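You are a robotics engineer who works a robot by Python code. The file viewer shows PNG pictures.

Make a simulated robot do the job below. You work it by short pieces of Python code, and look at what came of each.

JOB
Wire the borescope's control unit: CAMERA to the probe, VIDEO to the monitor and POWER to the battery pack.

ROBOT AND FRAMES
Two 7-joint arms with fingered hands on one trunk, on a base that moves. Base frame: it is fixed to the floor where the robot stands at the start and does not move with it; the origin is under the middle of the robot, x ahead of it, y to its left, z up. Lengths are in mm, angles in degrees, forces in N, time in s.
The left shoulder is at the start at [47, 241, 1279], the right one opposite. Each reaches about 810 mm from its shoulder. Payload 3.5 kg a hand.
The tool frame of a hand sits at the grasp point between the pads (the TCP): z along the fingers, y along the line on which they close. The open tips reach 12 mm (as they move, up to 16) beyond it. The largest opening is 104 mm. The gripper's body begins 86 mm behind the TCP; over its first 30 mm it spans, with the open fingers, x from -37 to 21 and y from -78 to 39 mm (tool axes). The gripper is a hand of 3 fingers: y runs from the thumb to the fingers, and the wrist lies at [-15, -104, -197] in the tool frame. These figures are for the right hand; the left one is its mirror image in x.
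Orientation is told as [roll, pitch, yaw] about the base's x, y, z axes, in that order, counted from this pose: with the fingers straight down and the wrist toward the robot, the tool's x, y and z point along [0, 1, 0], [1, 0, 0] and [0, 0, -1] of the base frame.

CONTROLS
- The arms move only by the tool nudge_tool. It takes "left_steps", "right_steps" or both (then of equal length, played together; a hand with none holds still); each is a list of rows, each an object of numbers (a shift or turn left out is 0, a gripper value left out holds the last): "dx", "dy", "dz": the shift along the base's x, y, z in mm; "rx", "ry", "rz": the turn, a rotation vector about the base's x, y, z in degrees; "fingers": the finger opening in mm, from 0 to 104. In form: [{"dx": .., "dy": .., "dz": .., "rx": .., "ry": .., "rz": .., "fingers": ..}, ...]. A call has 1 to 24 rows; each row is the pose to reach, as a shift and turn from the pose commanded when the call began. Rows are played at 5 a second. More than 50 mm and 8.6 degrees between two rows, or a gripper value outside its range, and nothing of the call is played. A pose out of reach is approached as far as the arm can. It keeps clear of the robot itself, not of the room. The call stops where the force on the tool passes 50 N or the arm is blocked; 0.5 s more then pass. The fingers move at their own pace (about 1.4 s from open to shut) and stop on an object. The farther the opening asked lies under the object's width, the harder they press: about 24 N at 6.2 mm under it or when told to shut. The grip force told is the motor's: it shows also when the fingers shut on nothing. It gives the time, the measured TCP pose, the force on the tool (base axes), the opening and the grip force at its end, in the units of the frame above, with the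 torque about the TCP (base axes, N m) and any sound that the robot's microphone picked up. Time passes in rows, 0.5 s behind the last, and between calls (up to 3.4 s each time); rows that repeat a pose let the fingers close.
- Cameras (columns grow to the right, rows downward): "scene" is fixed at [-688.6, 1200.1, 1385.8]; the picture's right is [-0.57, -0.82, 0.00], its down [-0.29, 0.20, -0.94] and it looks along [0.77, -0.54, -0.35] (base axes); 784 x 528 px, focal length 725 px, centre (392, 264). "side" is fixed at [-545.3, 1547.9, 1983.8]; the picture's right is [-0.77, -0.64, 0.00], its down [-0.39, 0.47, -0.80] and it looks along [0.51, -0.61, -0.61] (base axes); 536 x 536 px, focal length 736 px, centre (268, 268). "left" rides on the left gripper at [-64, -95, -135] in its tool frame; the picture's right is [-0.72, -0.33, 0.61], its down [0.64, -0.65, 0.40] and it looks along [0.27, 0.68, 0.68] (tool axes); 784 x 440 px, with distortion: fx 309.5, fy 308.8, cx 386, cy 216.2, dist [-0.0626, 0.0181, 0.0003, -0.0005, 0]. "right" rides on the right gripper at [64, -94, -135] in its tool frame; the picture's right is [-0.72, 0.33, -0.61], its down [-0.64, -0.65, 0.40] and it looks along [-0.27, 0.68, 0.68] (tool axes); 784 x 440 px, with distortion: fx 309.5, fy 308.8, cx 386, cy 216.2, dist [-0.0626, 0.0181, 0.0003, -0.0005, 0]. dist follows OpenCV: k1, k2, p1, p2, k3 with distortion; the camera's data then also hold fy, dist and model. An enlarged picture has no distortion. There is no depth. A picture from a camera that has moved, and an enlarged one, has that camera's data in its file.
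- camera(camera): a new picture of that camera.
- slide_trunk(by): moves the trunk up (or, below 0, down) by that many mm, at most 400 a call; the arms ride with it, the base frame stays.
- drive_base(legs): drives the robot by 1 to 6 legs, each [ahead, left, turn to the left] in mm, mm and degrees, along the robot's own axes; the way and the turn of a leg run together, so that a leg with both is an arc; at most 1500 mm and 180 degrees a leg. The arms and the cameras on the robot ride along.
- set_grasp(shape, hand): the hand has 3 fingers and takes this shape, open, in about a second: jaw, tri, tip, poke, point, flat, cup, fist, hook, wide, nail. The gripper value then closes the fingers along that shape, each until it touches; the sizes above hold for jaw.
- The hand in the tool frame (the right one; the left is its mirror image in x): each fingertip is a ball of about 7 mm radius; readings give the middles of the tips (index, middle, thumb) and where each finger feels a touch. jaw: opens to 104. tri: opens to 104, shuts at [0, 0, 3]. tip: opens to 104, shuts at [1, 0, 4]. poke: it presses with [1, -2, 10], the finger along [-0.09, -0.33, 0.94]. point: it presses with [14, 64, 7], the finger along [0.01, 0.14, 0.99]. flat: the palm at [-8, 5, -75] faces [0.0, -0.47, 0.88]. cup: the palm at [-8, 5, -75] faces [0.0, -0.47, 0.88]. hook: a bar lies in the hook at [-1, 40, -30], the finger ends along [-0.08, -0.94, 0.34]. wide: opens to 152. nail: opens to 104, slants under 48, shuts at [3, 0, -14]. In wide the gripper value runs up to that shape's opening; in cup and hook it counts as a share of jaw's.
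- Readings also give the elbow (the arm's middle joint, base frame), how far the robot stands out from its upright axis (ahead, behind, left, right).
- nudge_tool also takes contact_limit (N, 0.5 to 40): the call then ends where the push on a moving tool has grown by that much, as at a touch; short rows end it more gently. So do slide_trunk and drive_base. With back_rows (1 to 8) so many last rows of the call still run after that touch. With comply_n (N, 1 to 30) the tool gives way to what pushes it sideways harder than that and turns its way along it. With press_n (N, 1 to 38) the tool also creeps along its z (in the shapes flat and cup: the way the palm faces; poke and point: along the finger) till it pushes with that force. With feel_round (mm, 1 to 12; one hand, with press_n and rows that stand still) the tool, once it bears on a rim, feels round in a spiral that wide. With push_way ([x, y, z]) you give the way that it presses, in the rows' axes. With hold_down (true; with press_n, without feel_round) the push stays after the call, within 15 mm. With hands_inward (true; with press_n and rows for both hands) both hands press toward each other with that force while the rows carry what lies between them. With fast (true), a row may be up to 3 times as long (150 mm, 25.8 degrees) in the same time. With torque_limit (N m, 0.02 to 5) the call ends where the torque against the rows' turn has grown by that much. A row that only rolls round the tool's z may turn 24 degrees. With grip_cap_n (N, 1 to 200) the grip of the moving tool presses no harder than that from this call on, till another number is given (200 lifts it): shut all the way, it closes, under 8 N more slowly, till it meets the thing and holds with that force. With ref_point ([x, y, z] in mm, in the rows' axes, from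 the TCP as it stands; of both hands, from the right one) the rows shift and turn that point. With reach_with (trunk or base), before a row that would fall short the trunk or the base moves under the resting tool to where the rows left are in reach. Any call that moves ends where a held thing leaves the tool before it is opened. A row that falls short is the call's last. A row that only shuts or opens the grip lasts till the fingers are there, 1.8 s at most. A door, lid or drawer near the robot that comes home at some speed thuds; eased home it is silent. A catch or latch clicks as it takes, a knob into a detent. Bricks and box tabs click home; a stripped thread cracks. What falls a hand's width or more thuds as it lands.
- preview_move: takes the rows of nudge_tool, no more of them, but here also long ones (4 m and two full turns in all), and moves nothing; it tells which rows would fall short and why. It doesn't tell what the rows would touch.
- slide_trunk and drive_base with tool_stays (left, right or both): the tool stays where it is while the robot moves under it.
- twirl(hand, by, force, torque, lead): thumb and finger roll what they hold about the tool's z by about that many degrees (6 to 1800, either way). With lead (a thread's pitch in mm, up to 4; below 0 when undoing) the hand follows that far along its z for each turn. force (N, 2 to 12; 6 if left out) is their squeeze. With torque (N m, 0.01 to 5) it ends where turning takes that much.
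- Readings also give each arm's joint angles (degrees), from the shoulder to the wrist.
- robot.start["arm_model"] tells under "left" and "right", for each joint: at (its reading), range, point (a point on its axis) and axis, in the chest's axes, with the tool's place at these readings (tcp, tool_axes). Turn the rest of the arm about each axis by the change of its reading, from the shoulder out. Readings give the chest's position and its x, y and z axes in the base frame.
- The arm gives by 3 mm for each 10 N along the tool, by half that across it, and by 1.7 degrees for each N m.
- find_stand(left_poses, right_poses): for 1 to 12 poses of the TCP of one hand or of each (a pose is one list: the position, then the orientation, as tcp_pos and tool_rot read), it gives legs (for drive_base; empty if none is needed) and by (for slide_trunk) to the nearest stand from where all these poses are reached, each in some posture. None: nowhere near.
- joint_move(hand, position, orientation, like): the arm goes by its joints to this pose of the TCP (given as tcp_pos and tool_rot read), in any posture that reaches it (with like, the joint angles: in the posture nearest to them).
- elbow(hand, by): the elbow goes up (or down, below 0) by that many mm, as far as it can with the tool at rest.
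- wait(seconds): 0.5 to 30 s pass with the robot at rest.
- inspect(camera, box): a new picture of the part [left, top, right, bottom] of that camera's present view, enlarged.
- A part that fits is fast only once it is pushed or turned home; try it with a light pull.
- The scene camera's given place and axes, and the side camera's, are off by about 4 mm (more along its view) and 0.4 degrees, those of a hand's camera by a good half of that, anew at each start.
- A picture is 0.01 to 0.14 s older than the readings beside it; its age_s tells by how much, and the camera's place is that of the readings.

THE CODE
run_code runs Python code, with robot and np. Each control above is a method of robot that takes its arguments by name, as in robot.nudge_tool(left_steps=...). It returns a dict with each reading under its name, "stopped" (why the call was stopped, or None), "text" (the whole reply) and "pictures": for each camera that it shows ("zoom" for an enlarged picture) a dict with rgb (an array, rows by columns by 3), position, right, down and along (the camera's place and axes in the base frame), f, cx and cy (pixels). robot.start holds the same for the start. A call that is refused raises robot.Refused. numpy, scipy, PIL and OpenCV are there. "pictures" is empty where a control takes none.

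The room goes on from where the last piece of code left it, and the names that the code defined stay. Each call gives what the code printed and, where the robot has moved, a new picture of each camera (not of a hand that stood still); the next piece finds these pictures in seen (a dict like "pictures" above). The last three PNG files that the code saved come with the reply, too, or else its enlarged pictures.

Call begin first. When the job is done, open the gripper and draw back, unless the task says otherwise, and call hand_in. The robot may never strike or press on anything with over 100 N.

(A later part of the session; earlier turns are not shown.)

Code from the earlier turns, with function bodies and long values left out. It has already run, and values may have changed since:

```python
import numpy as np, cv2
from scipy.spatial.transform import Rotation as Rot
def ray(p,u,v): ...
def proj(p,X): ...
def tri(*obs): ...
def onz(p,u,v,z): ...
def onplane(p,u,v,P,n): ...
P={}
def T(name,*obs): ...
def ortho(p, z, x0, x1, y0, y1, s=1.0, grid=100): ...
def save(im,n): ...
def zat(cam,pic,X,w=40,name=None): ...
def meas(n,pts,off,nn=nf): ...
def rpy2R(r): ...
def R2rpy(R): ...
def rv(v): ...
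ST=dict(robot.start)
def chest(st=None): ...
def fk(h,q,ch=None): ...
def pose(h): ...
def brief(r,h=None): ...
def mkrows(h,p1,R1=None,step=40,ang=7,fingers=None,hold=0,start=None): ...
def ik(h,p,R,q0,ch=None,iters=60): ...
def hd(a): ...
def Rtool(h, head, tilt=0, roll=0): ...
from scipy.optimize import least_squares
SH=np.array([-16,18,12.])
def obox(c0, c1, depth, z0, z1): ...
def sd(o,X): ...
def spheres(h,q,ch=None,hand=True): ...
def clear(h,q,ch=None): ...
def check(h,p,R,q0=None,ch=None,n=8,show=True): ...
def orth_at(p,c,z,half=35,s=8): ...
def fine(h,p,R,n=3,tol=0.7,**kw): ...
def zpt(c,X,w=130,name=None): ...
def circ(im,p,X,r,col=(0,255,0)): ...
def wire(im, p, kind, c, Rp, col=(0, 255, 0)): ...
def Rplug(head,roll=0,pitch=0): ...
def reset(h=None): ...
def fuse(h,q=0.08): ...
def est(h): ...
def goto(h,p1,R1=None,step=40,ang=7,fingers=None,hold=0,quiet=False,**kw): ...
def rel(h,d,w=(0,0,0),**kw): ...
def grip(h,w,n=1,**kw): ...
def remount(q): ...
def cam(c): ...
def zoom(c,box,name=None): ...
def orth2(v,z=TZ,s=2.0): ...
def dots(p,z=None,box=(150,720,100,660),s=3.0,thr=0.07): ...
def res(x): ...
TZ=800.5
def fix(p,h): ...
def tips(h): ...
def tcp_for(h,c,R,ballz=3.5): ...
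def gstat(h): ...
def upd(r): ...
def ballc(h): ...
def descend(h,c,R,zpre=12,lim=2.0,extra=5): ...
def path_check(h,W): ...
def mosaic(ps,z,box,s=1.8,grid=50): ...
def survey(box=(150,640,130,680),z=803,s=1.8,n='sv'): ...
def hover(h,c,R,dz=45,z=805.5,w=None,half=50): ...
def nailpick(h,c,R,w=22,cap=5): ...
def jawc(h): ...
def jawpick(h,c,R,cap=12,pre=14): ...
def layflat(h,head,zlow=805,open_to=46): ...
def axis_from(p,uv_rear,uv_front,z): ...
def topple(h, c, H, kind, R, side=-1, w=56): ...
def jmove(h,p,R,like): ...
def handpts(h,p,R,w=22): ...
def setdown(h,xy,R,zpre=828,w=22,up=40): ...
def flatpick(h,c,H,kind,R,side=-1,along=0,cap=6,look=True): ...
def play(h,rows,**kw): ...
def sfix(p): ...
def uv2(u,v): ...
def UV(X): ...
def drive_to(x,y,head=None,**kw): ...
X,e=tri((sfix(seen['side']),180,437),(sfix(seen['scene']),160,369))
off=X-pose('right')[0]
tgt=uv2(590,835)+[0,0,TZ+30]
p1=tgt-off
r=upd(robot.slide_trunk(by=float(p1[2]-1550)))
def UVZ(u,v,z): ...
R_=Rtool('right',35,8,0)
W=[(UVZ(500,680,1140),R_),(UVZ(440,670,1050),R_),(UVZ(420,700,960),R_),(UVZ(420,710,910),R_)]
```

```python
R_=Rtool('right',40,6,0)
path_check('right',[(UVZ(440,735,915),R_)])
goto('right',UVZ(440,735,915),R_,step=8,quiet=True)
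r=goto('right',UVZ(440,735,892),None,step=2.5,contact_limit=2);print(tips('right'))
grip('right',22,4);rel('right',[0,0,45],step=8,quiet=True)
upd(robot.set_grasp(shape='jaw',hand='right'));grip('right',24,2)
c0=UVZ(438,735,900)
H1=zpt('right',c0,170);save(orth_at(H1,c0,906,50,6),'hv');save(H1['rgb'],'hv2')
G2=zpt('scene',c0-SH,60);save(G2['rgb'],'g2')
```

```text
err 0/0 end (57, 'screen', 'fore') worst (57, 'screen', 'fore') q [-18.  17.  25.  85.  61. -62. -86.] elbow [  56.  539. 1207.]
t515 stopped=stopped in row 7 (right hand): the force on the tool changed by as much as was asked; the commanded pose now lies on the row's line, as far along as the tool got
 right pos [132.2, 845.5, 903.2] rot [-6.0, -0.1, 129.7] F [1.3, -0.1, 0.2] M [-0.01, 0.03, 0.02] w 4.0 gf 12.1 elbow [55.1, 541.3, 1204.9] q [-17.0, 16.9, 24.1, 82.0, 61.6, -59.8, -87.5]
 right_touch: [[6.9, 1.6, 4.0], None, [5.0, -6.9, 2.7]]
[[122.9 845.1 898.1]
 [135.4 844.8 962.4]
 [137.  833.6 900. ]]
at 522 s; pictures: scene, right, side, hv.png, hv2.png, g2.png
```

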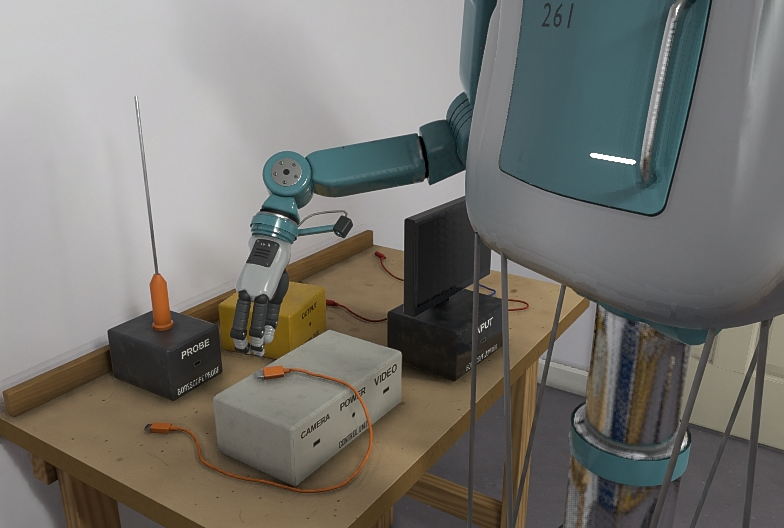

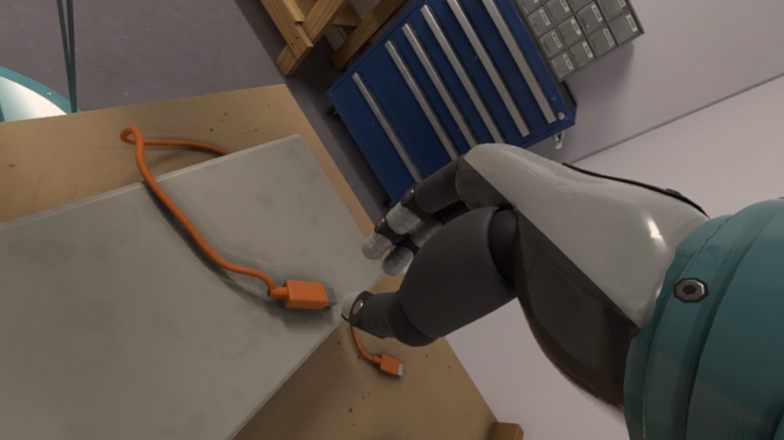

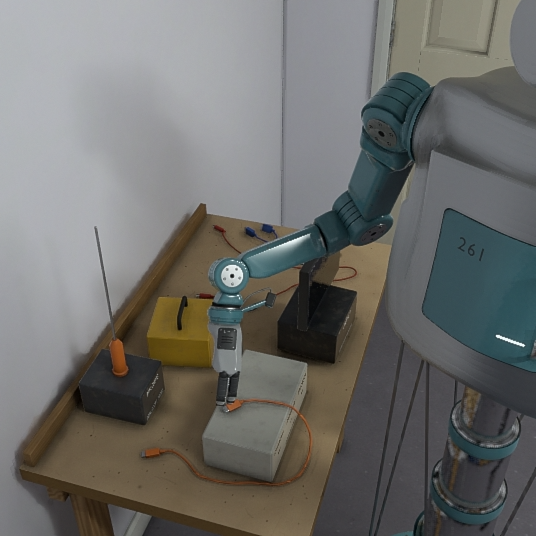

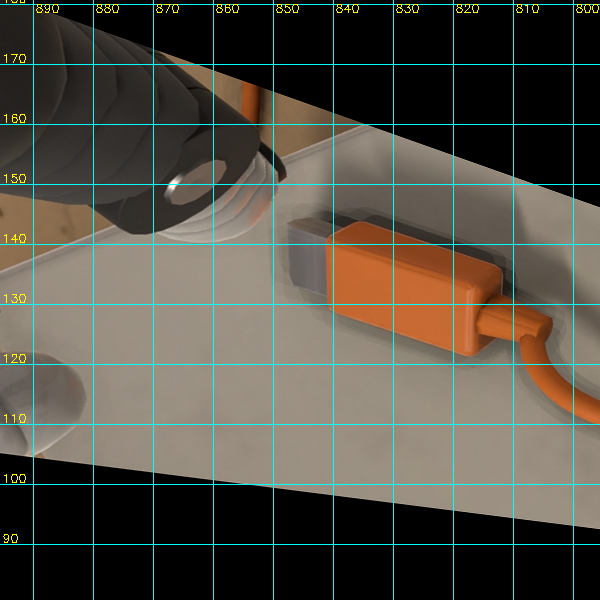

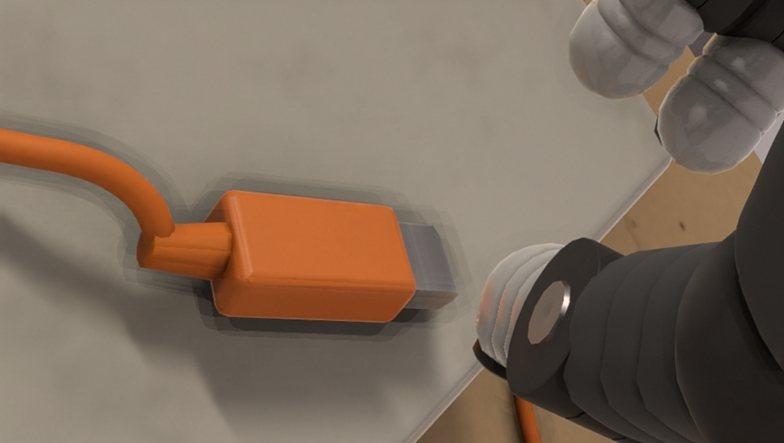

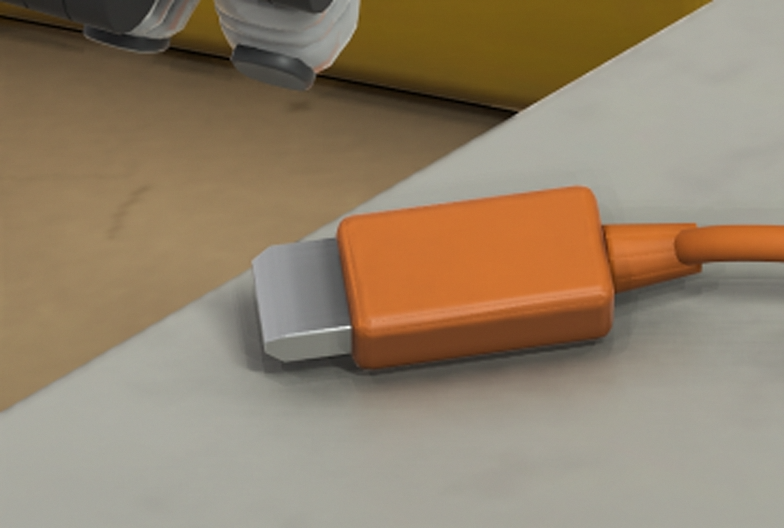

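```python
def plugpts(kind,c,Rp):
    return lambda v:np.array(c)+Rp@np.array(v,float)
def fitplug(obs,c0,R0_,prior=None,free=()):
    # obs: (picture, model point, (u,v)); pictures in 'free' get their own 2-D offset
    def f(x):
        c=c0+x[:3];R=rv(x[3:6])@R0_;out=[]
        for p,m,uv in obs:
            e=proj(p,c+R@np.array(m,float))-uv
            for k,q in enumerate(free):
                if q is p:e=e+x[6+2*k:8+2*k]
            out+=list(e/2.0)
        if prior:out+=list(prior(c,R))
        return np.array(out+list(x[:3]/50)+list(x[3:6]/50))
    s=least_squares(f,np.zeros(6+2*len(free)),loss='soft_l1');c=c0+s.x[:3];R=rv(s.x[3:6])@R0_
    print('fit rms px %.1f'%(2*np.sqrt(np.mean(s.fun[:2*len(obs)]**2))),'c',c,'head,pitch,roll',Rot.from_matrix(R).as_euler('ZYX',degrees=True)*[1,-1,1],s.x[6:])
    return c,R,s.x[6:]
k=0.5
ob_=[(H1,(-13+k,8-k,4-k),(228,193)),(H1,(13-k,8-k,4-k),(393,207)),(H1,(13-k,-8+k,4-k),(415,286)),(H1,(-13+k,-8+k,4-k),(243,281)),(H1,(-13+k,-8+k,-4+k),(217,316)),(H1,(13-k,-8+k,-4+k),(392,321)),
 (G2,(13-k,-8+k,4-k),(341,221)),(G2,(-13+k,-8+k,4-k),(590,188)),(G2,(-13+k,8-k,4-k),(606,296)),(G2,(13-k,8-k,4-k),(360,327)),(G2,(13-k,8-k,-4+k),(362,368)),(G2,(-13+k,8-k,-4+k),(610,337))]
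cP,RP,_=fitplug(ob_,np.array([131,829,898.]),Rplug(73,-30),free=(G2,))
im=H1['rgb'].copy();wire(im,H1,'o',cP,RP);save(im,'fit')
```

```text
fit rms px 4.3 c [132.4 827.7 904. ] head,pitch,roll [ 71.7   0.9 -24.6] [27.2 89.8]
at 522 s; pictures: fit.png
```

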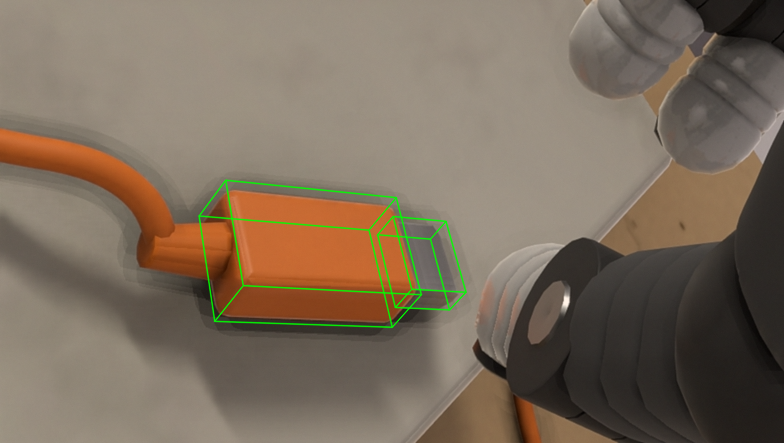

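```python
CUZ=890.0
for Wd in(15,16):
    ob2=[(p,(m[0],np.sign(m[1])*(Wd/2-0.6),m[2]),uv) for p,m,uv in ob_]
    cP,RP,_=fitplug(ob2,np.array([131,829,898.]),Rplug(73,-30),prior=lambda c,R:[(c[2]-897)/0.2],free=(G2,))
Rg=Rtool('right',72,0,0)
grip('right',44,2);t=np.array(ST['right_fingertips']);fo=Rg@((t[0]+t[1])/2)
top=np.r_[cP[:2],CUZ+8+9]-hd(162)*4
print(handpts('right',top-fo,Rg,44));check('right',top-fo,Rg)
goto('right',top-fo+[0,0,25],Rg,quiet=True);goto('right',top-fo+[0,0,10],Rg,step=5,quiet=True)
goto('right',top-fo+[0,0,-4],Rg,step=2,contact_limit=4)
E1=zpt('scene',cP-SH,60)
upd(robot.wait(seconds=6))
rel('right',[0,0,25],step=4,quiet=True)
E2=zpt('scene',cP-SH,60)
upd(robot.wait(seconds=8))
E3=zpt('scene',cP-SH,60)
```

```text
fit rms px 4.4 c [132.6 831.8 897.1] head,pitch,roll [ 72.5   1.7 -26.3] [59.2 23.9]
fit rms px 4.4 c [132.6 831.8 897. ] head,pitch,roll [ 72.1   1.5 -25.5] [58.8 21.9]
{'cu': 34}
err 0/0 end (74, 'cu', 'palm') worst (70, 'screen', 'fore') q [  -7.   32.   14.   64.   72.  -80. -113.] elbow [ 126.  594. 1232.]
t528 stopped=stopped in row 7 (right hand): the force on the tool changed by as much as was asked; the commanded pose now lies on the row's line, as far along as the tool got
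 right pos [162.1, 820.0, 912.0] rot [0.2, 0.0, 162.2] F [0.1, 0.8, 0.2] M [0.03, 0.02, -0.01] w 42.8 gf 0.0 elbow [128.8, 594.4, 1236.4] q [-6.8, 32.3, 13.6, 63.7, 72.6, -80.0, -112.6]
 right_touch: [None, [-6.9, 27.6, 12.1], None]
at 543 s; pictures: scene, right, side, 564_zoom.png, 568_zoom.png, 571_zoom.png
```

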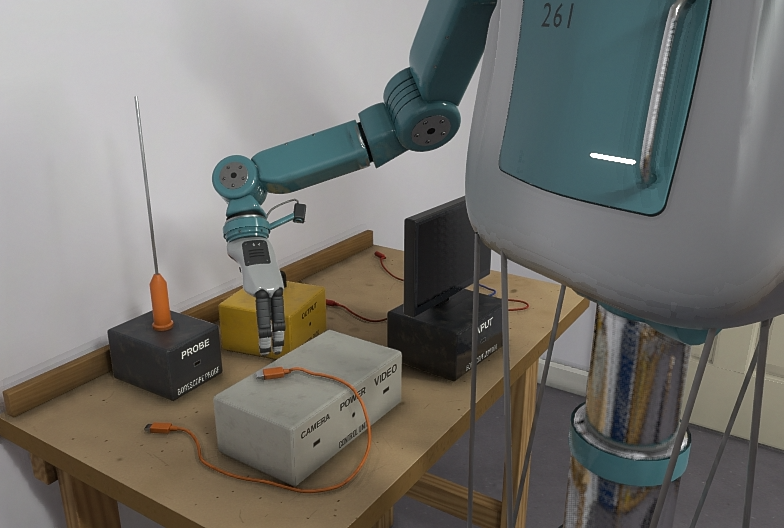

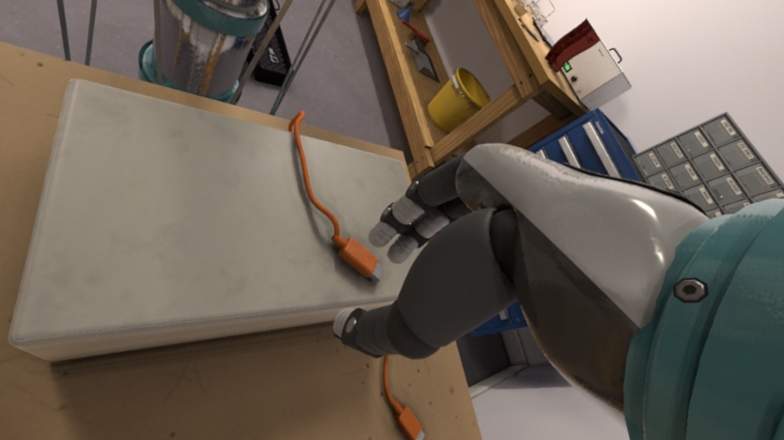

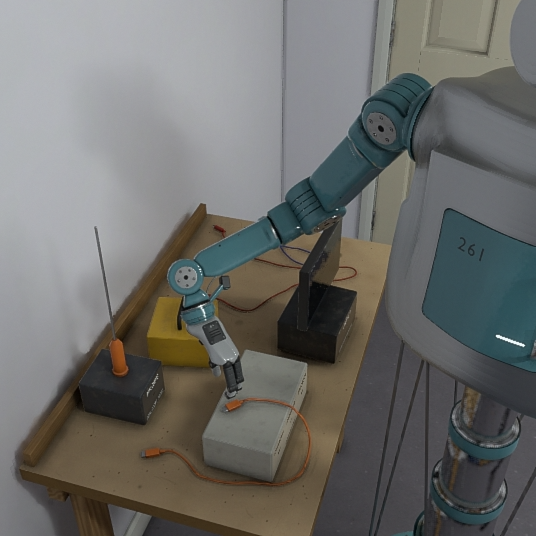

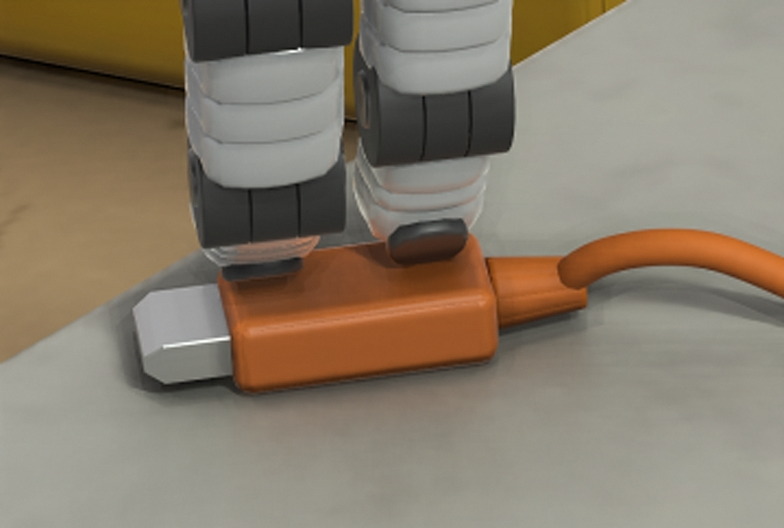

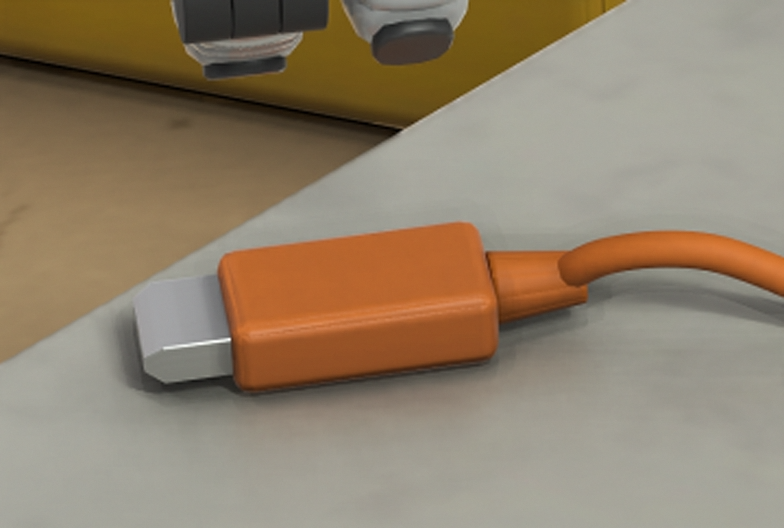

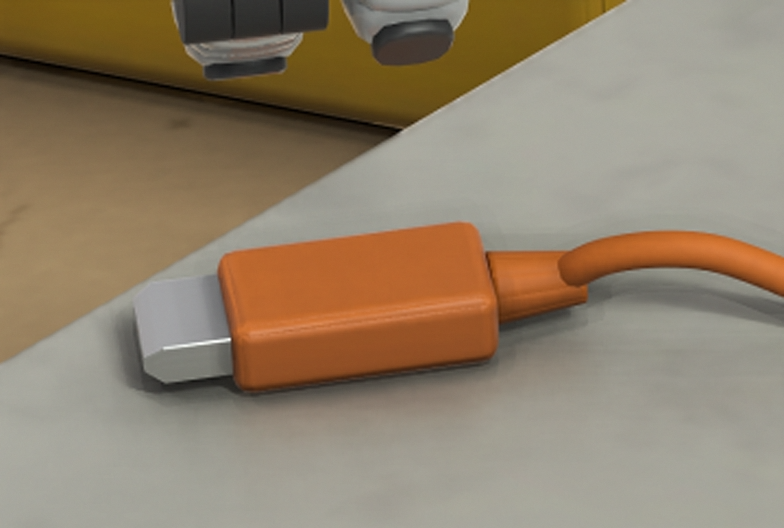

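```python
rel('right',[0,0,15],quiet=True)
upd(robot.set_grasp(shape='nail',hand='right'));grip('right',29,2)
Rg=Rtool('right',72,18,0)
H1=hover('right',(134,831),Rg,z=898.5,dz=35)
```

```text
err 0/0 end (61, 'screen', 'fore') worst (61, 'screen', 'fore') q [ -19.   25.   20.   81.   74.  -68. -120.] elbow [  91.  539. 1222.]
at 548 s; pictures: scene, right, side, hv.png, hv2.png
```

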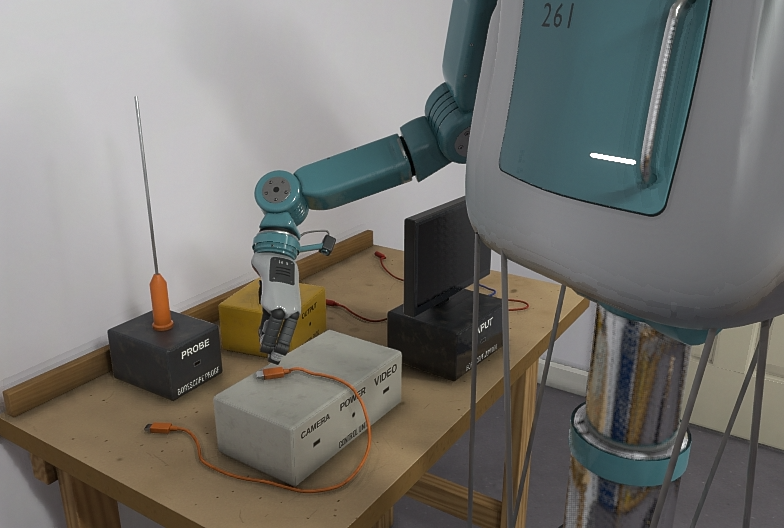

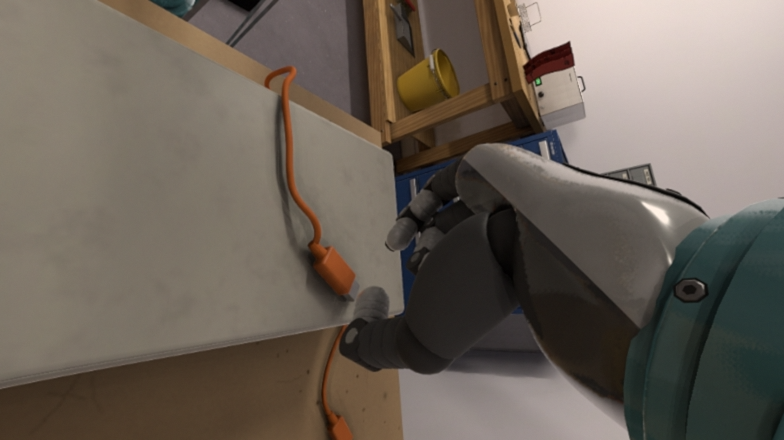

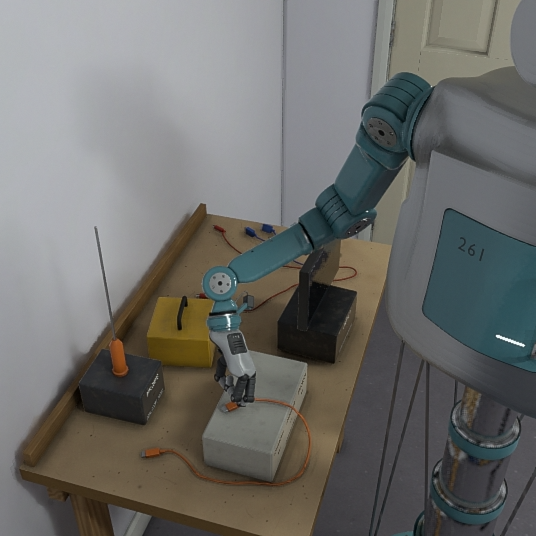

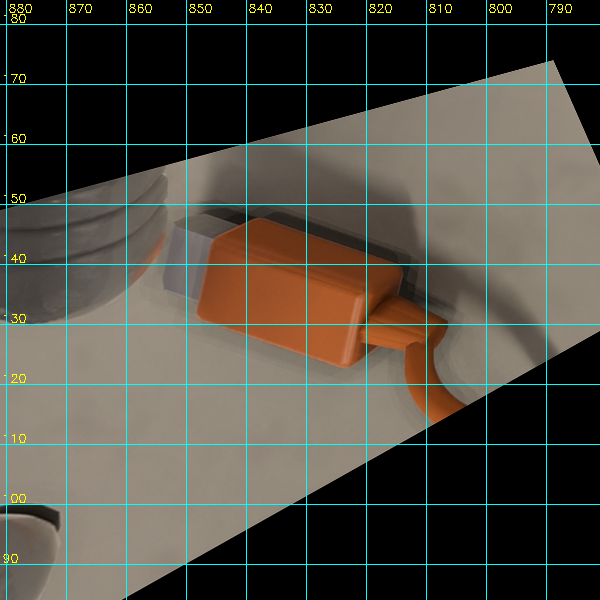

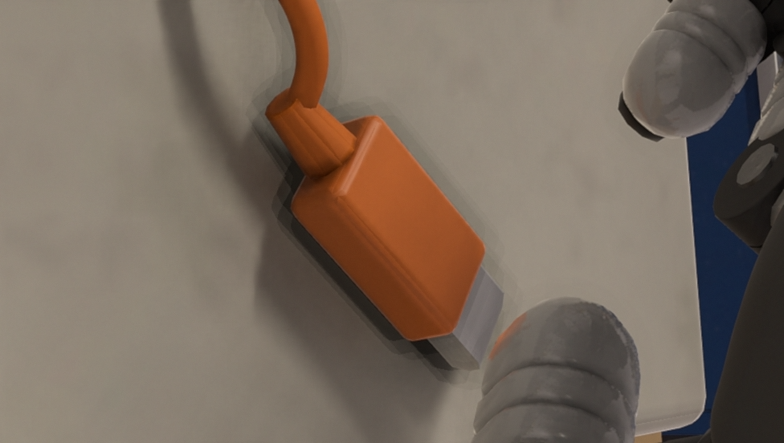

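```python
nailpick('right',(133.3,830.6,CUZ),Rg,w=29,cap=5)
E2=zoom('right',[270,200,480,340])
for cap in(8,12):
    grip('right',0,4,grip_cap_n=cap);gstat('right')
E3=zoom('right',[310,220,440,310])
G2=zpt('scene',pose('right')[0]-SH+[0,0,14],70)
```

```text
descend stopped: True tips [[111.4, 836.5, 898.0], [152.1, 823.0, 898.9]] mid [131.8 829.8 898.5] F [0.7, -0.5, 0.7]
 grip w 11.4 gf 4.9 tips [[2.8, 12.4, -14.2], [-9.2, -3.5, -56.6], [3.6, -14.8, -14.4]] touch [[3.1, 7.0, -10.3], None, [2.7, -9.0, -14.2]] F [-0.4, -0.8, 2.9]
 grip w 10.8 gf 2.8 tips [[2.9, 12.2, -13.4], [-8.8, -2.9, -53.9], [3.6, -14.8, -14.4]] touch [[2.8, 7.4, -13.0], None, [2.0, -9.2, -13.3]] F [1.3, 0.5, -1.0]
 grip w 11.6 gf 3.4 tips [[2.7, 12.3, -14.6], [-8.8, -2.9, -53.9], [3.6, -14.8, -14.4]] touch [[2.9, 7.1, -12.9], None, [2.7, -8.9, -15.2]] F [-0.3, -0.1, -0.3]
 grip w 11.7 gf 5.8 tips [[2.7, 12.3, -14.6], [-9.0, -1.5, -57.1], [1.7, -14.3, -14.8]] touch [[1.5, 6.2, -11.4], None, [1.5, -8.8, -12.0]] F [-0.2, -0.3, -0.8]
at 558 s; pictures: scene, right, side, 586_zoom.png, 589_zoom.png, 591_zoom.png
```

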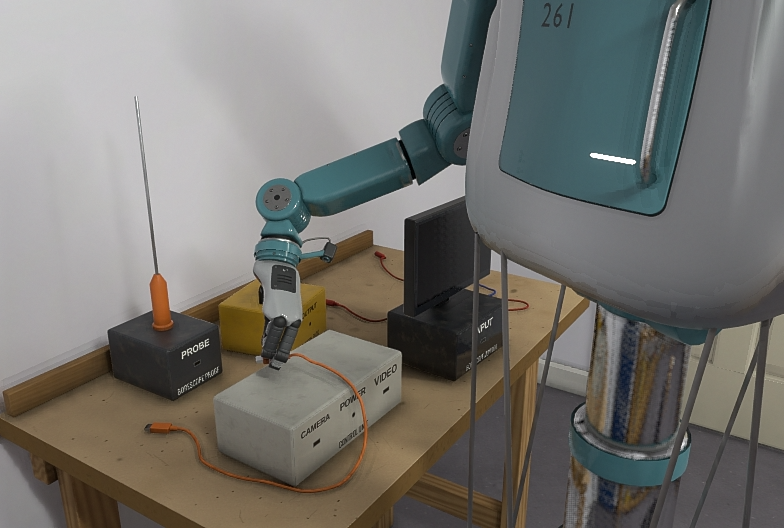

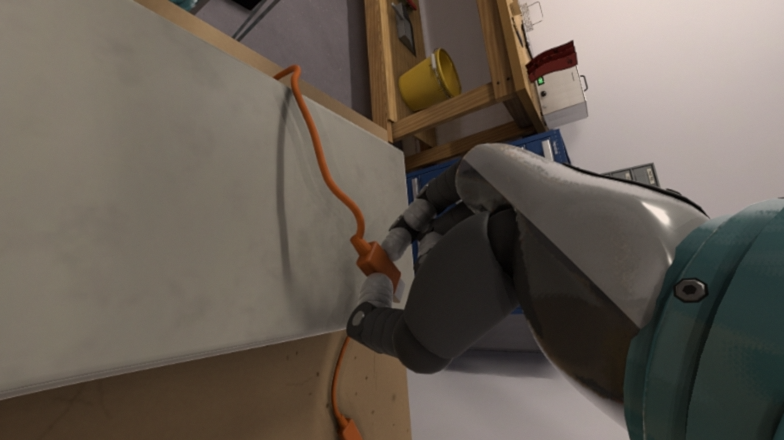

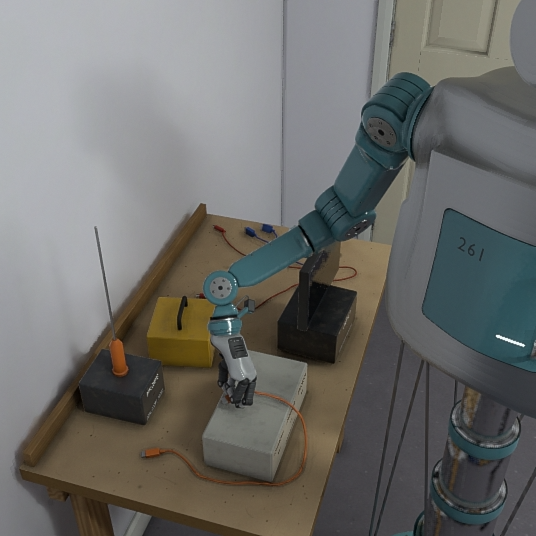

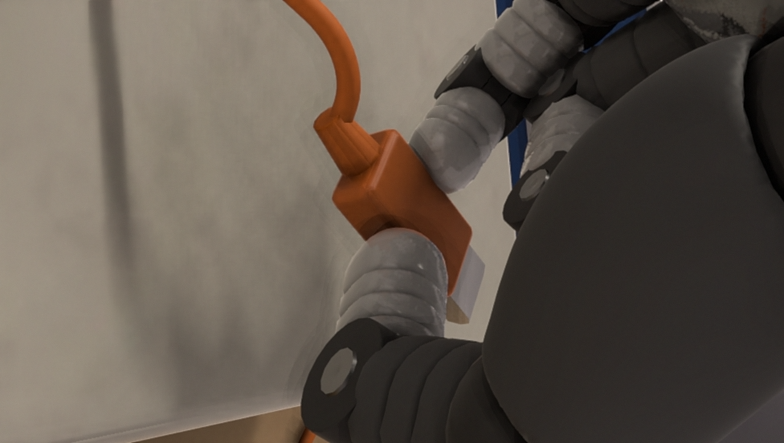

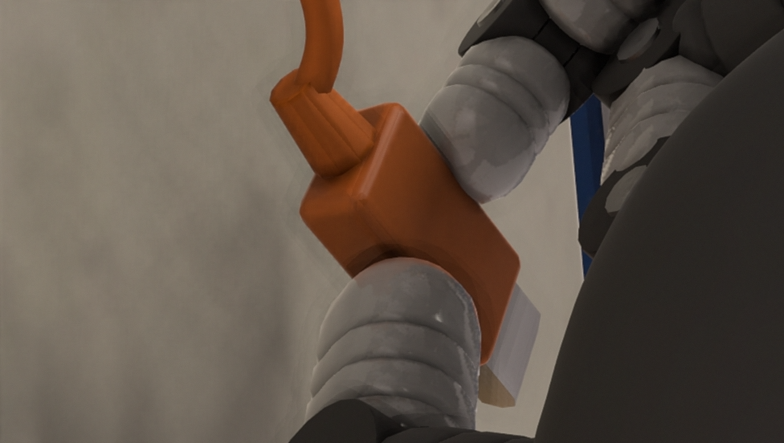

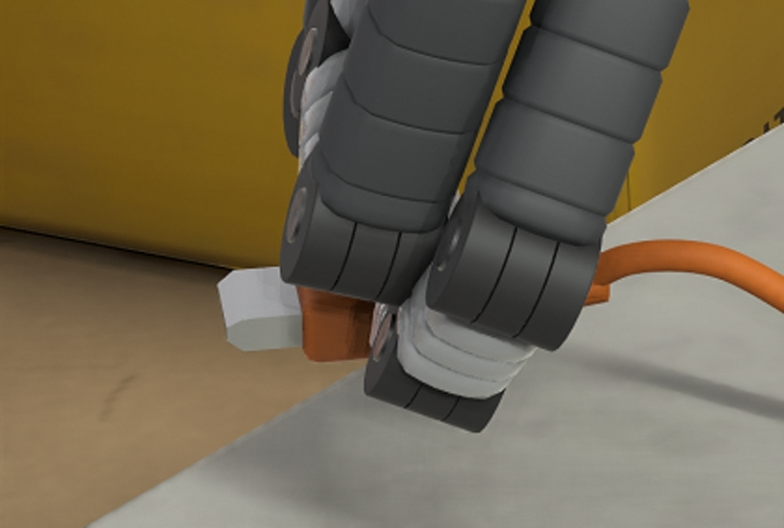

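```python
pT,RT=pose('right')
k=0.55;L2,W2,T2=13-k,8-k,4-k
ob_=[(E3,(-L2,W2,T2),(398,105)),(E3,(L2,W2,T2),(519,263)),(E3,(L2,-W2,T2),(485,362)),(E3,(-L2,-W2,T2),(362,203)),(E3,(-L2,-W2,-T2),(303,213)),
 (E3,(-23,0,0),(289,88)),(E3,(20,6,2.25),(537,307)),(E3,(20,-6,2.25),(508,389)),
 (G2,(13,6,2.25),(301,314)),(G2,(20,6,2.25),(240,320)),(G2,(20,6,-2.25),(245,350)),(G2,(13,6,-2.25),(303,347)),(G2,(20,-6,2.25),(231,271)),(G2,(-23,0,0),(607,284))]
def pinch_prior(y0=-1.2,zr=None):
    def f(c,R):
        ct=RT.T@(c-pT);return [(ct[1]-y0)/0.4]
    return f
cP,RP,_=fitplug(ob_,pT+RT@np.array([0,-1.2,-12]),Rplug(72,-10),prior=pinch_prior(),free=(G2,))
print('in tool',RT.T@(cP-pT))
im=E3['rgb'].copy();wire(im,E3,'o',cP,RP);save(im,'fit')
g=dict(G2);g['cx']+=_[0];g['cy']+=_[1];im=G2['rgb'].copy();wire(im,g,'o',cP,RP);save(im,'fit2')
```

```text
fit rms px 4.2 c [133.8 831.8 917.9] head,pitch,roll [70.4  3.3 -3.2] [51.4 17.4]
in tool [  1.6  -1.3 -11.2]
at 558 s; pictures: fit.png, fit2.png
```

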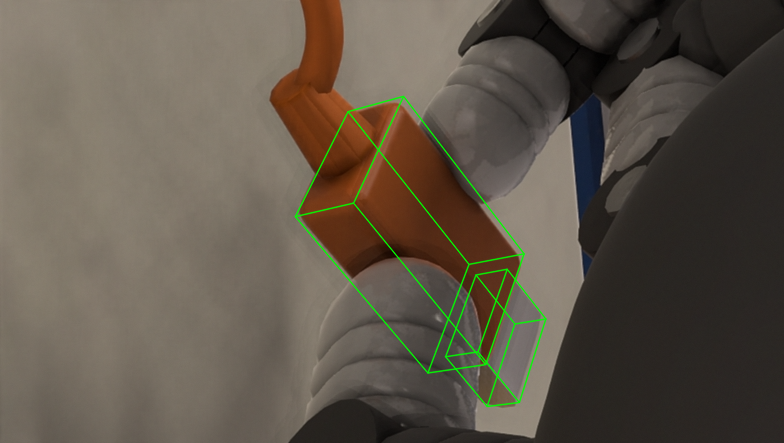

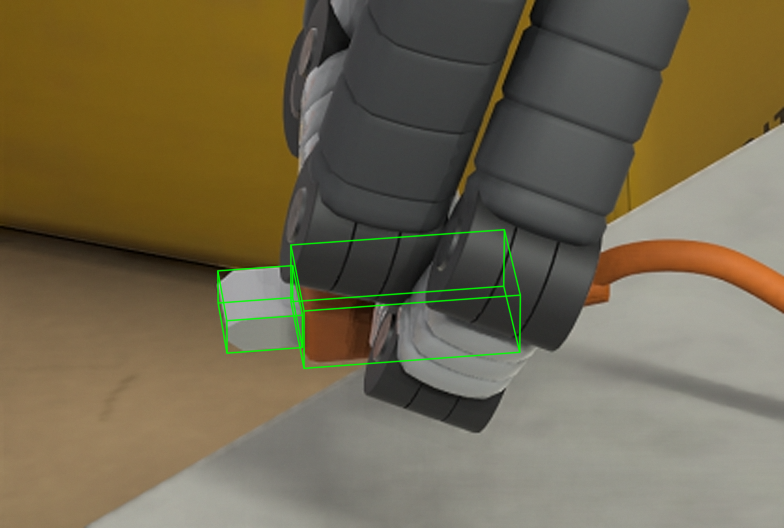

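```python
HOLD={'c':RT.T@(cP-pT),'R':RT.T@RP,'kind':'o'}
def plug_now(h='right'):
    p,R=pose(h);return p+R@HOLD['c'],R@HOLD['R']
def tool_for(tip,head,pitch=0,roll=0):
    Rp=Rplug(head,roll,pitch);R=Rp@HOLD['R'].T;c=np.array(tip,float)-Rp[:,0]*22
    return c-R@HOLD['c'],R
grip('right',0,2,grip_cap_n=8)
goto('right',UVZ(440,760,950),Rtool('right',45,18,0),step=12,ang=5,quiet=True)
t=uv2(-170,660);drive_to(t[0],t[1],75)
r=brief(robot.slide_trunk(by=-110,tool_stays='right'),'right');reset();print(r['chest position']);gstat('right')
SOCK={'CAM':P['cu_CAM']+SH,'POW':P['cu_POW']+SH,'VID':P['cu_VID']+SH,'MON':P['mon_sock']+SH,'PRB':P['pb_sock']+SH,'BAT':P['bat_sock']+SH}
p_,R_=tool_for(SOCK['CAM']-hd(21.7)*45+[0,0,15],21.7)
path_check('right',[(np.r_[p_[:2],950],R_),(p_,R_)]);print(handpts('right',p_,R_,12))
```

```text
base [-411.8, 545.2, 74.6] [-178.  660.] None right [43.4, 725.6, 950.4] [312. 657.]
t565 stopped=None
 right pos [42.6, 725.5, 951.8] rot [-17.9, -0.3, 123.2] F [0.3, -0.3, -0.2] M [0.01, -0.01, -0.03] w 10.9 gf 3.7 elbow [-87.8, 379.6, 1116.9] q [-26.0, 19.2, 29.6, 119.3, 56.7, -69.7, -71.9]
 right_touch: [[4.0, 7.0, -13.4], None, [3.0, -8.9, -13.9]]
[-405.1, 559.3, 1378.0]
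 grip w 10.9 gf 3.7 tips [[5.3, 10.8, -12.2], [-9.1, -3.4, -55.0], [3.6, -14.9, -14.7]] touch [[4.0, 7.0, -13.4], None, [3.0, -8.9, -13.9]] F [0.3, -0.3, -0.2]
err 0/0 end (132, 'cu', 'palm') worst (61, 'screen', 'wrist') q [-15.   5.  13. 123.  30. -70. -52.] elbow [-152.  449. 1082.]
err 0/0 end (58, 'cu', 'palm') worst (58, 'cu', 'palm') q [-15.   4.  11. 103.  33. -52. -63.] elbow [-158.  449. 1082.]
{}
at 565 s; pictures: scene, right, left, side
```

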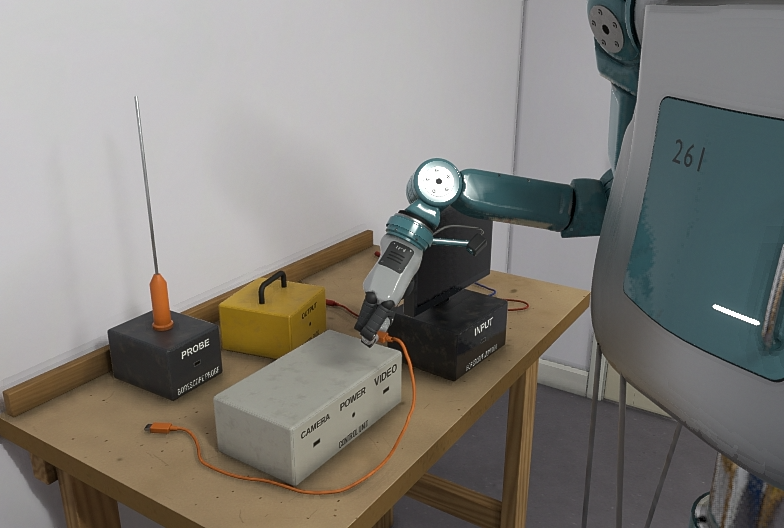

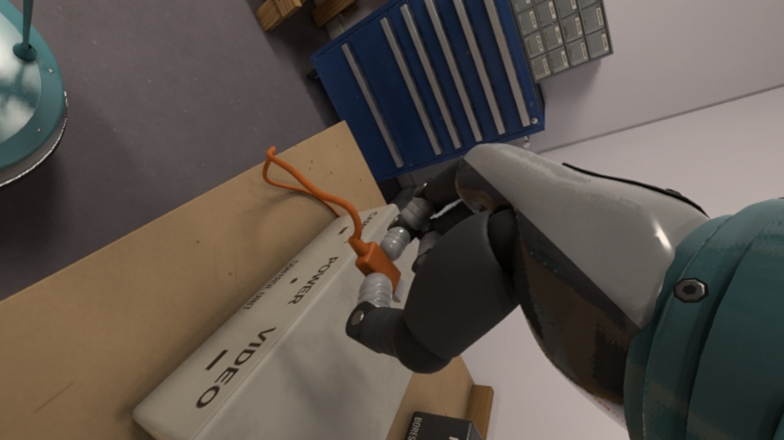

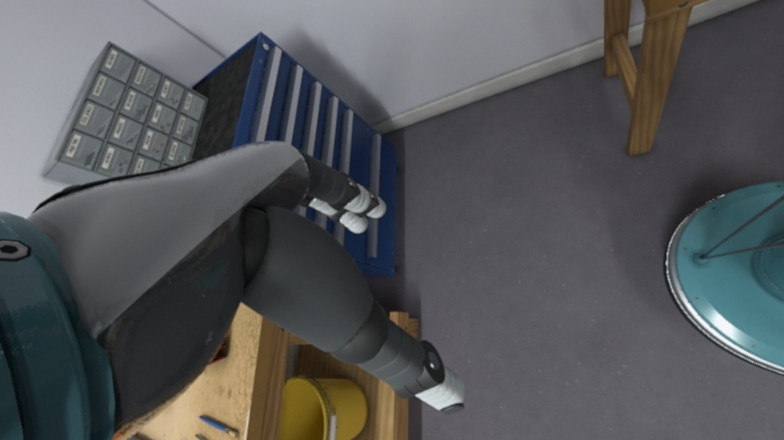

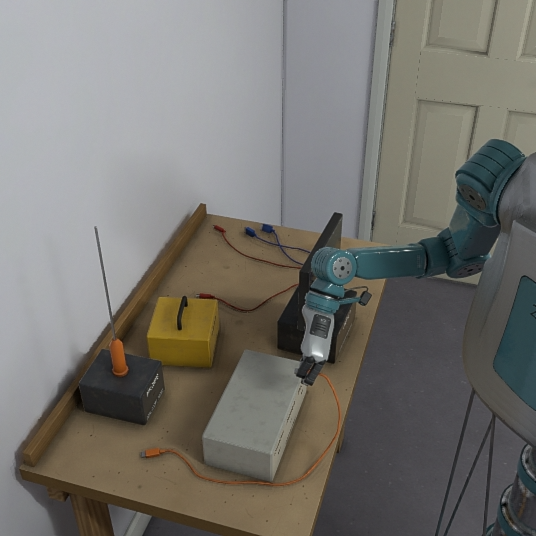

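```python
import inspect as _i
sc=cam('scene');rc=cam('right')
c,Rp=plug_now()
zr=zoom('right',[310,220,440,310],'zr');zs=zpt('scene',c-SH,100,'zs')
im=zr['rgb'].copy();wire(im,zr,'o',c,Rp);save(im,'a')
save(zs['rgb'],'b');save(np.vstack([sc['rgb'],rc['rgb']]),'c')
print(tips('right'),ST['right_fingertips'])
```

```text
[[  29.4  729.7  961.8]
 [  37.7  717.9 1006.9]
 [  44.1  708.6  964.6]] [[5.3, 10.8, -12.2], [-9.1, -3.4, -55.0], [3.6, -14.9, -14.7]]
at 565 s; pictures: a.png, b.png, c.png
```

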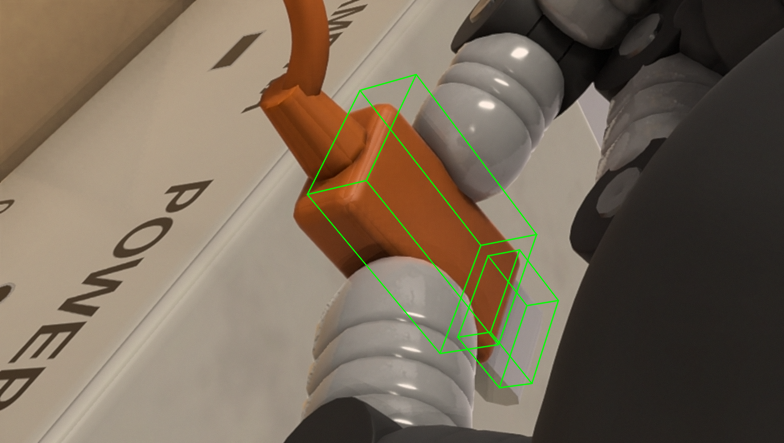

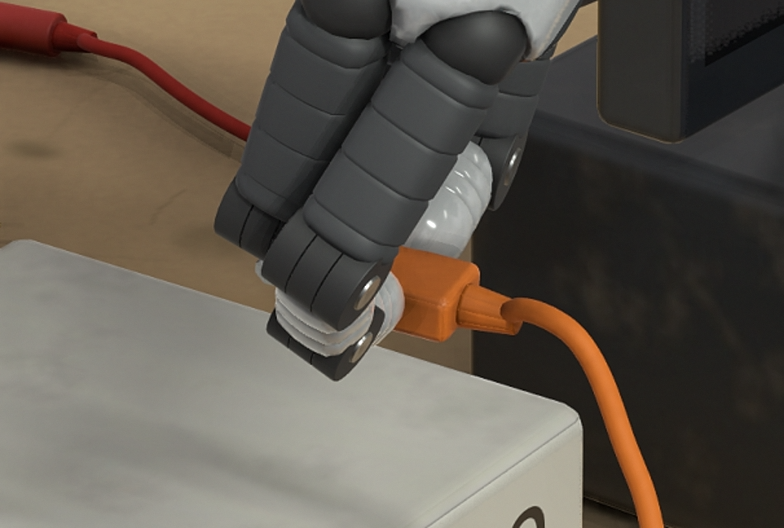

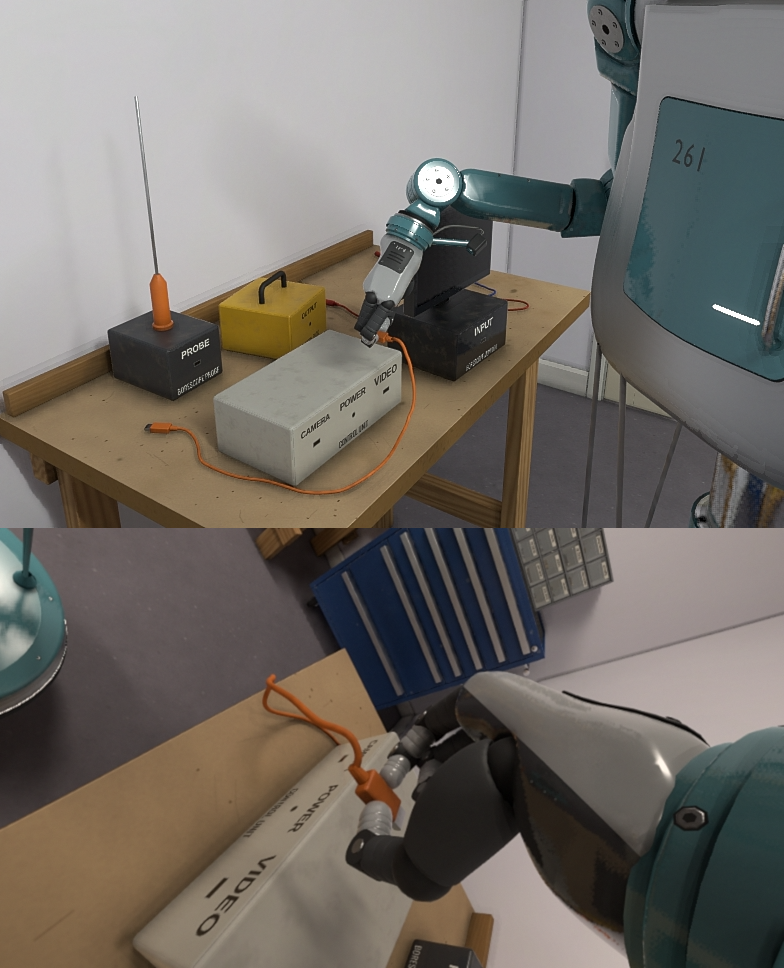

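```python
p_,R_=tool_for(SOCK['CAM']-hd(21.7)*45+[0,0,15],21.7)
print(p_,R2rpy(R_))
path_check('right',[(np.r_[p_[:2],950],R_),(p_,R_)])
goto('right',np.r_[p_[:2],950],R_,step=20,quiet=True)
goto('right',p_,R_,step=15);gstat('right')
c,Rp=plug_now()
zr=zoom('right',[290,190,450,310],'zr');zs=zpt('scene',c+hd(21.7)*25-SH,110,'zs')
im=zr['rgb'].copy();wire(im,zr,'o',c,Rp);circ(im,zr,SOCK['CAM'],3);save(im,'a')
save(zs['rgb'],'b')
```

```text
[-48.3 816.8 850.4] [-14.8  -3.1 113.1]
err 0/0 end (132, 'cu', 'palm') worst (61, 'screen', 'wrist') q [-15.   5.  13. 123.  30. -70. -52.] elbow [-152.  449. 1082.]
err 0/0 end (58, 'cu', 'palm') worst (58, 'cu', 'palm') q [-15.   4.  11. 103.  33. -52. -63.] elbow [-158.  449. 1082.]
t569 stopped=None
 right pos [-47.4, 816.3, 850.0] rot [-15.0, -3.2, 113.2] F [-0.7, 0.7, 0.1] M [-0.01, -0.02, -0.01] w 10.9 gf 3.4 elbow [-113.0, 432.3, 1088.8] q [-16.1, 13.9, 2.8, 103.0, 33.4, -46.4, -51.5]
 right_touch: [[4.3, 7.6, -14.1], None, [3.6, -8.7, -13.8]]
 grip w 10.9 gf 3.4 tips [[5.3, 10.8, -12.2], [-9.1, -3.4, -55.0], [3.6, -14.9, -14.7]] touch [[4.3, 7.6, -14.1], None, [3.6, -8.7, -13.8]] F [-0.7, 0.7, 0.1]
at 569 s; pictures: scene, right, side, a.png, b.png
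```

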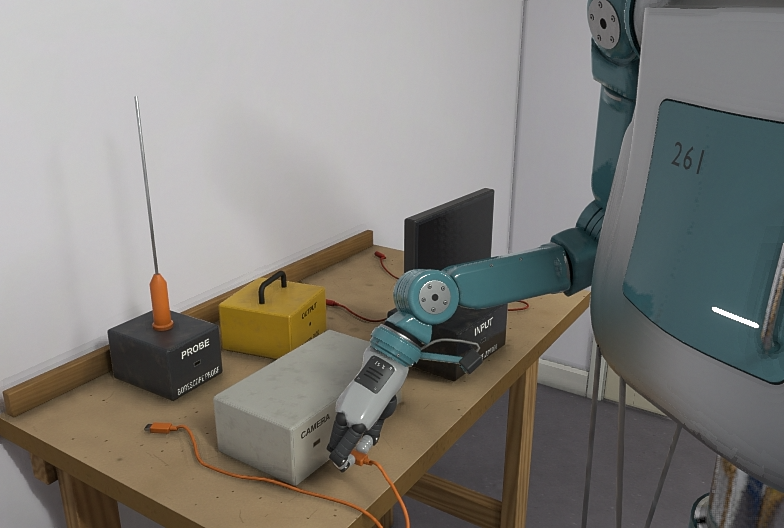

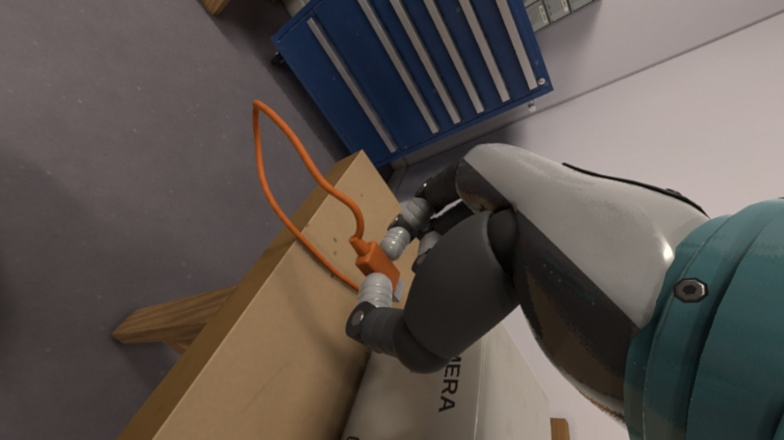

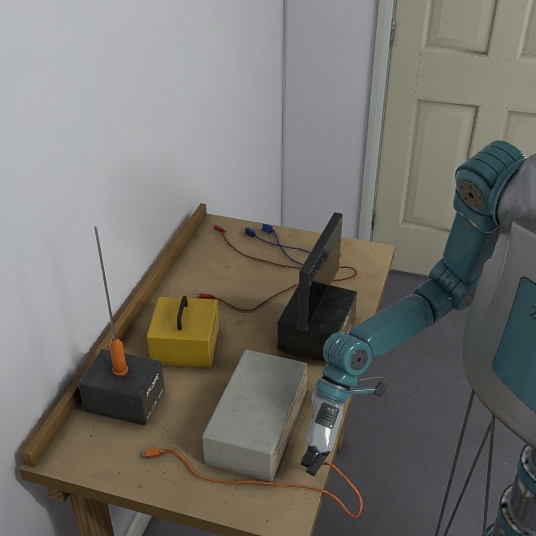

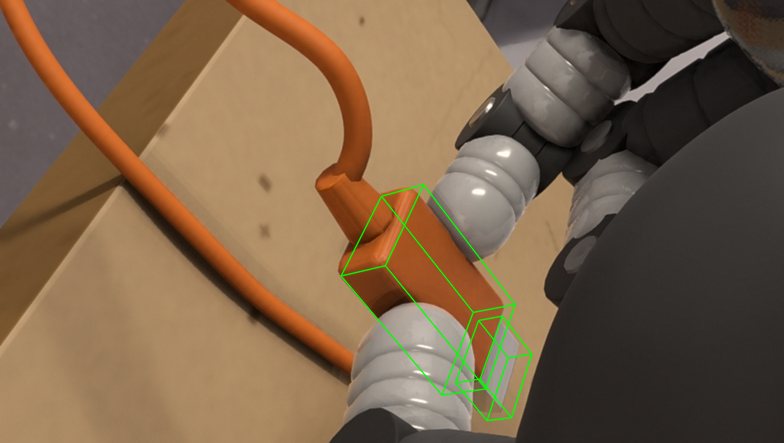

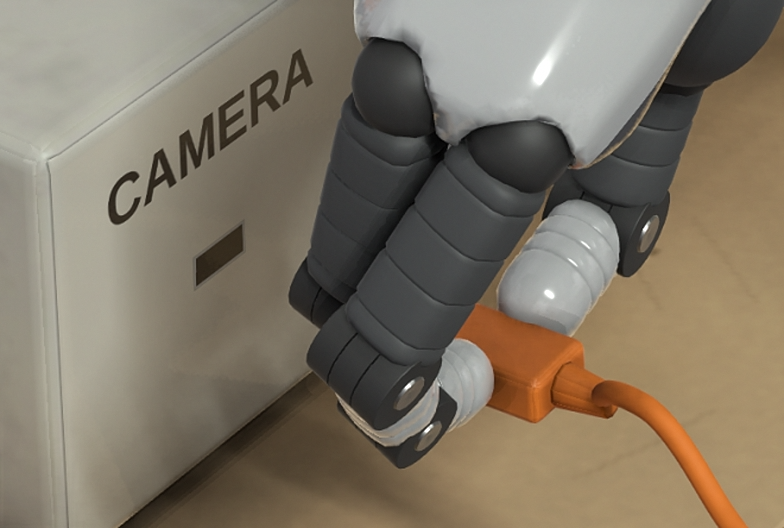

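```python
RAW=cam('right')['raw']
def predcam(h,p,R,ref=None):
    ref=ref or cam(h);q=dict(ref);ct,At,_,_,hh=ref['raw'];q['raw']=(ct,At,np.array(p,float),R,hh);return remount(q)
rc=cam('right')
a=hd(21.7);l=hd(111.7);zz=np.array([0,0,1.])
p0,R0=est('right')
for d in [(0,40,30),(0,70,20),(10,70,60),(20,40,80),(0,100,30),(10,100,70),(30,60,90),(-10,0,60),(-20,60,0)]:
    p=p0+a*d[0]+l*d[1]+zz*d[2];q=predcam('right',p,R0,rc)
    print(d,[proj(q,SOCK[k]).round(0) for k in ('CAM','POW','VID')],np.linalg.norm(q['position']-SOCK['CAM']).round(0),((q['position']-SOCK['CAM'])@np.array([a,l,zz]).T).round(0))
```

```text
(0, 40, 30) [array([362., 399.]), array([295., 590.]), array([-213., 2202.])] 220.0 [-155.  -61.  145.]
(0, 70, 20) [array([356., 457.]), array([262., 761.]), array([-6383., 23971.])] 207.0 [-155.  -31.  135.]
(10, 70, 60) [array([297., 438.]), array([191., 675.]), array([-2218.,  6131.])] 229.0 [-145.  -31.  175.]
(20, 40, 80) [array([291., 379.]), array([208., 538.]), array([-191., 1283.])] 244.0 [-135.  -61.  195.]
(0, 100, 30) [array([318., 524.]), array([ 118., 1148.]), array([-125621.,  384025.])] 212.0 [-155.   -1.  145.]
(10, 100, 70) [array([258., 495.]), array([ 70., 897.]), array([-19006.,  41457.])] 235.0 [-145.   -1.  185.]
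(30, 60, 90) [array([255., 401.]), array([148., 587.]), array([-963., 2429.])] 243.0 [-125.  -41.  205.]
(-10, 0, 60) [array([358., 350.]), array([309., 474.]), array([206., 733.])] 260.0 [-165. -101.  175.]
(-20, 60, 0) [array([410., 457.]), array([353., 739.]), array([-1815., 14420.])] 213.0 [-175.  -41.  115.]
at 569 s; pictures: none, as the robot has not moved
```

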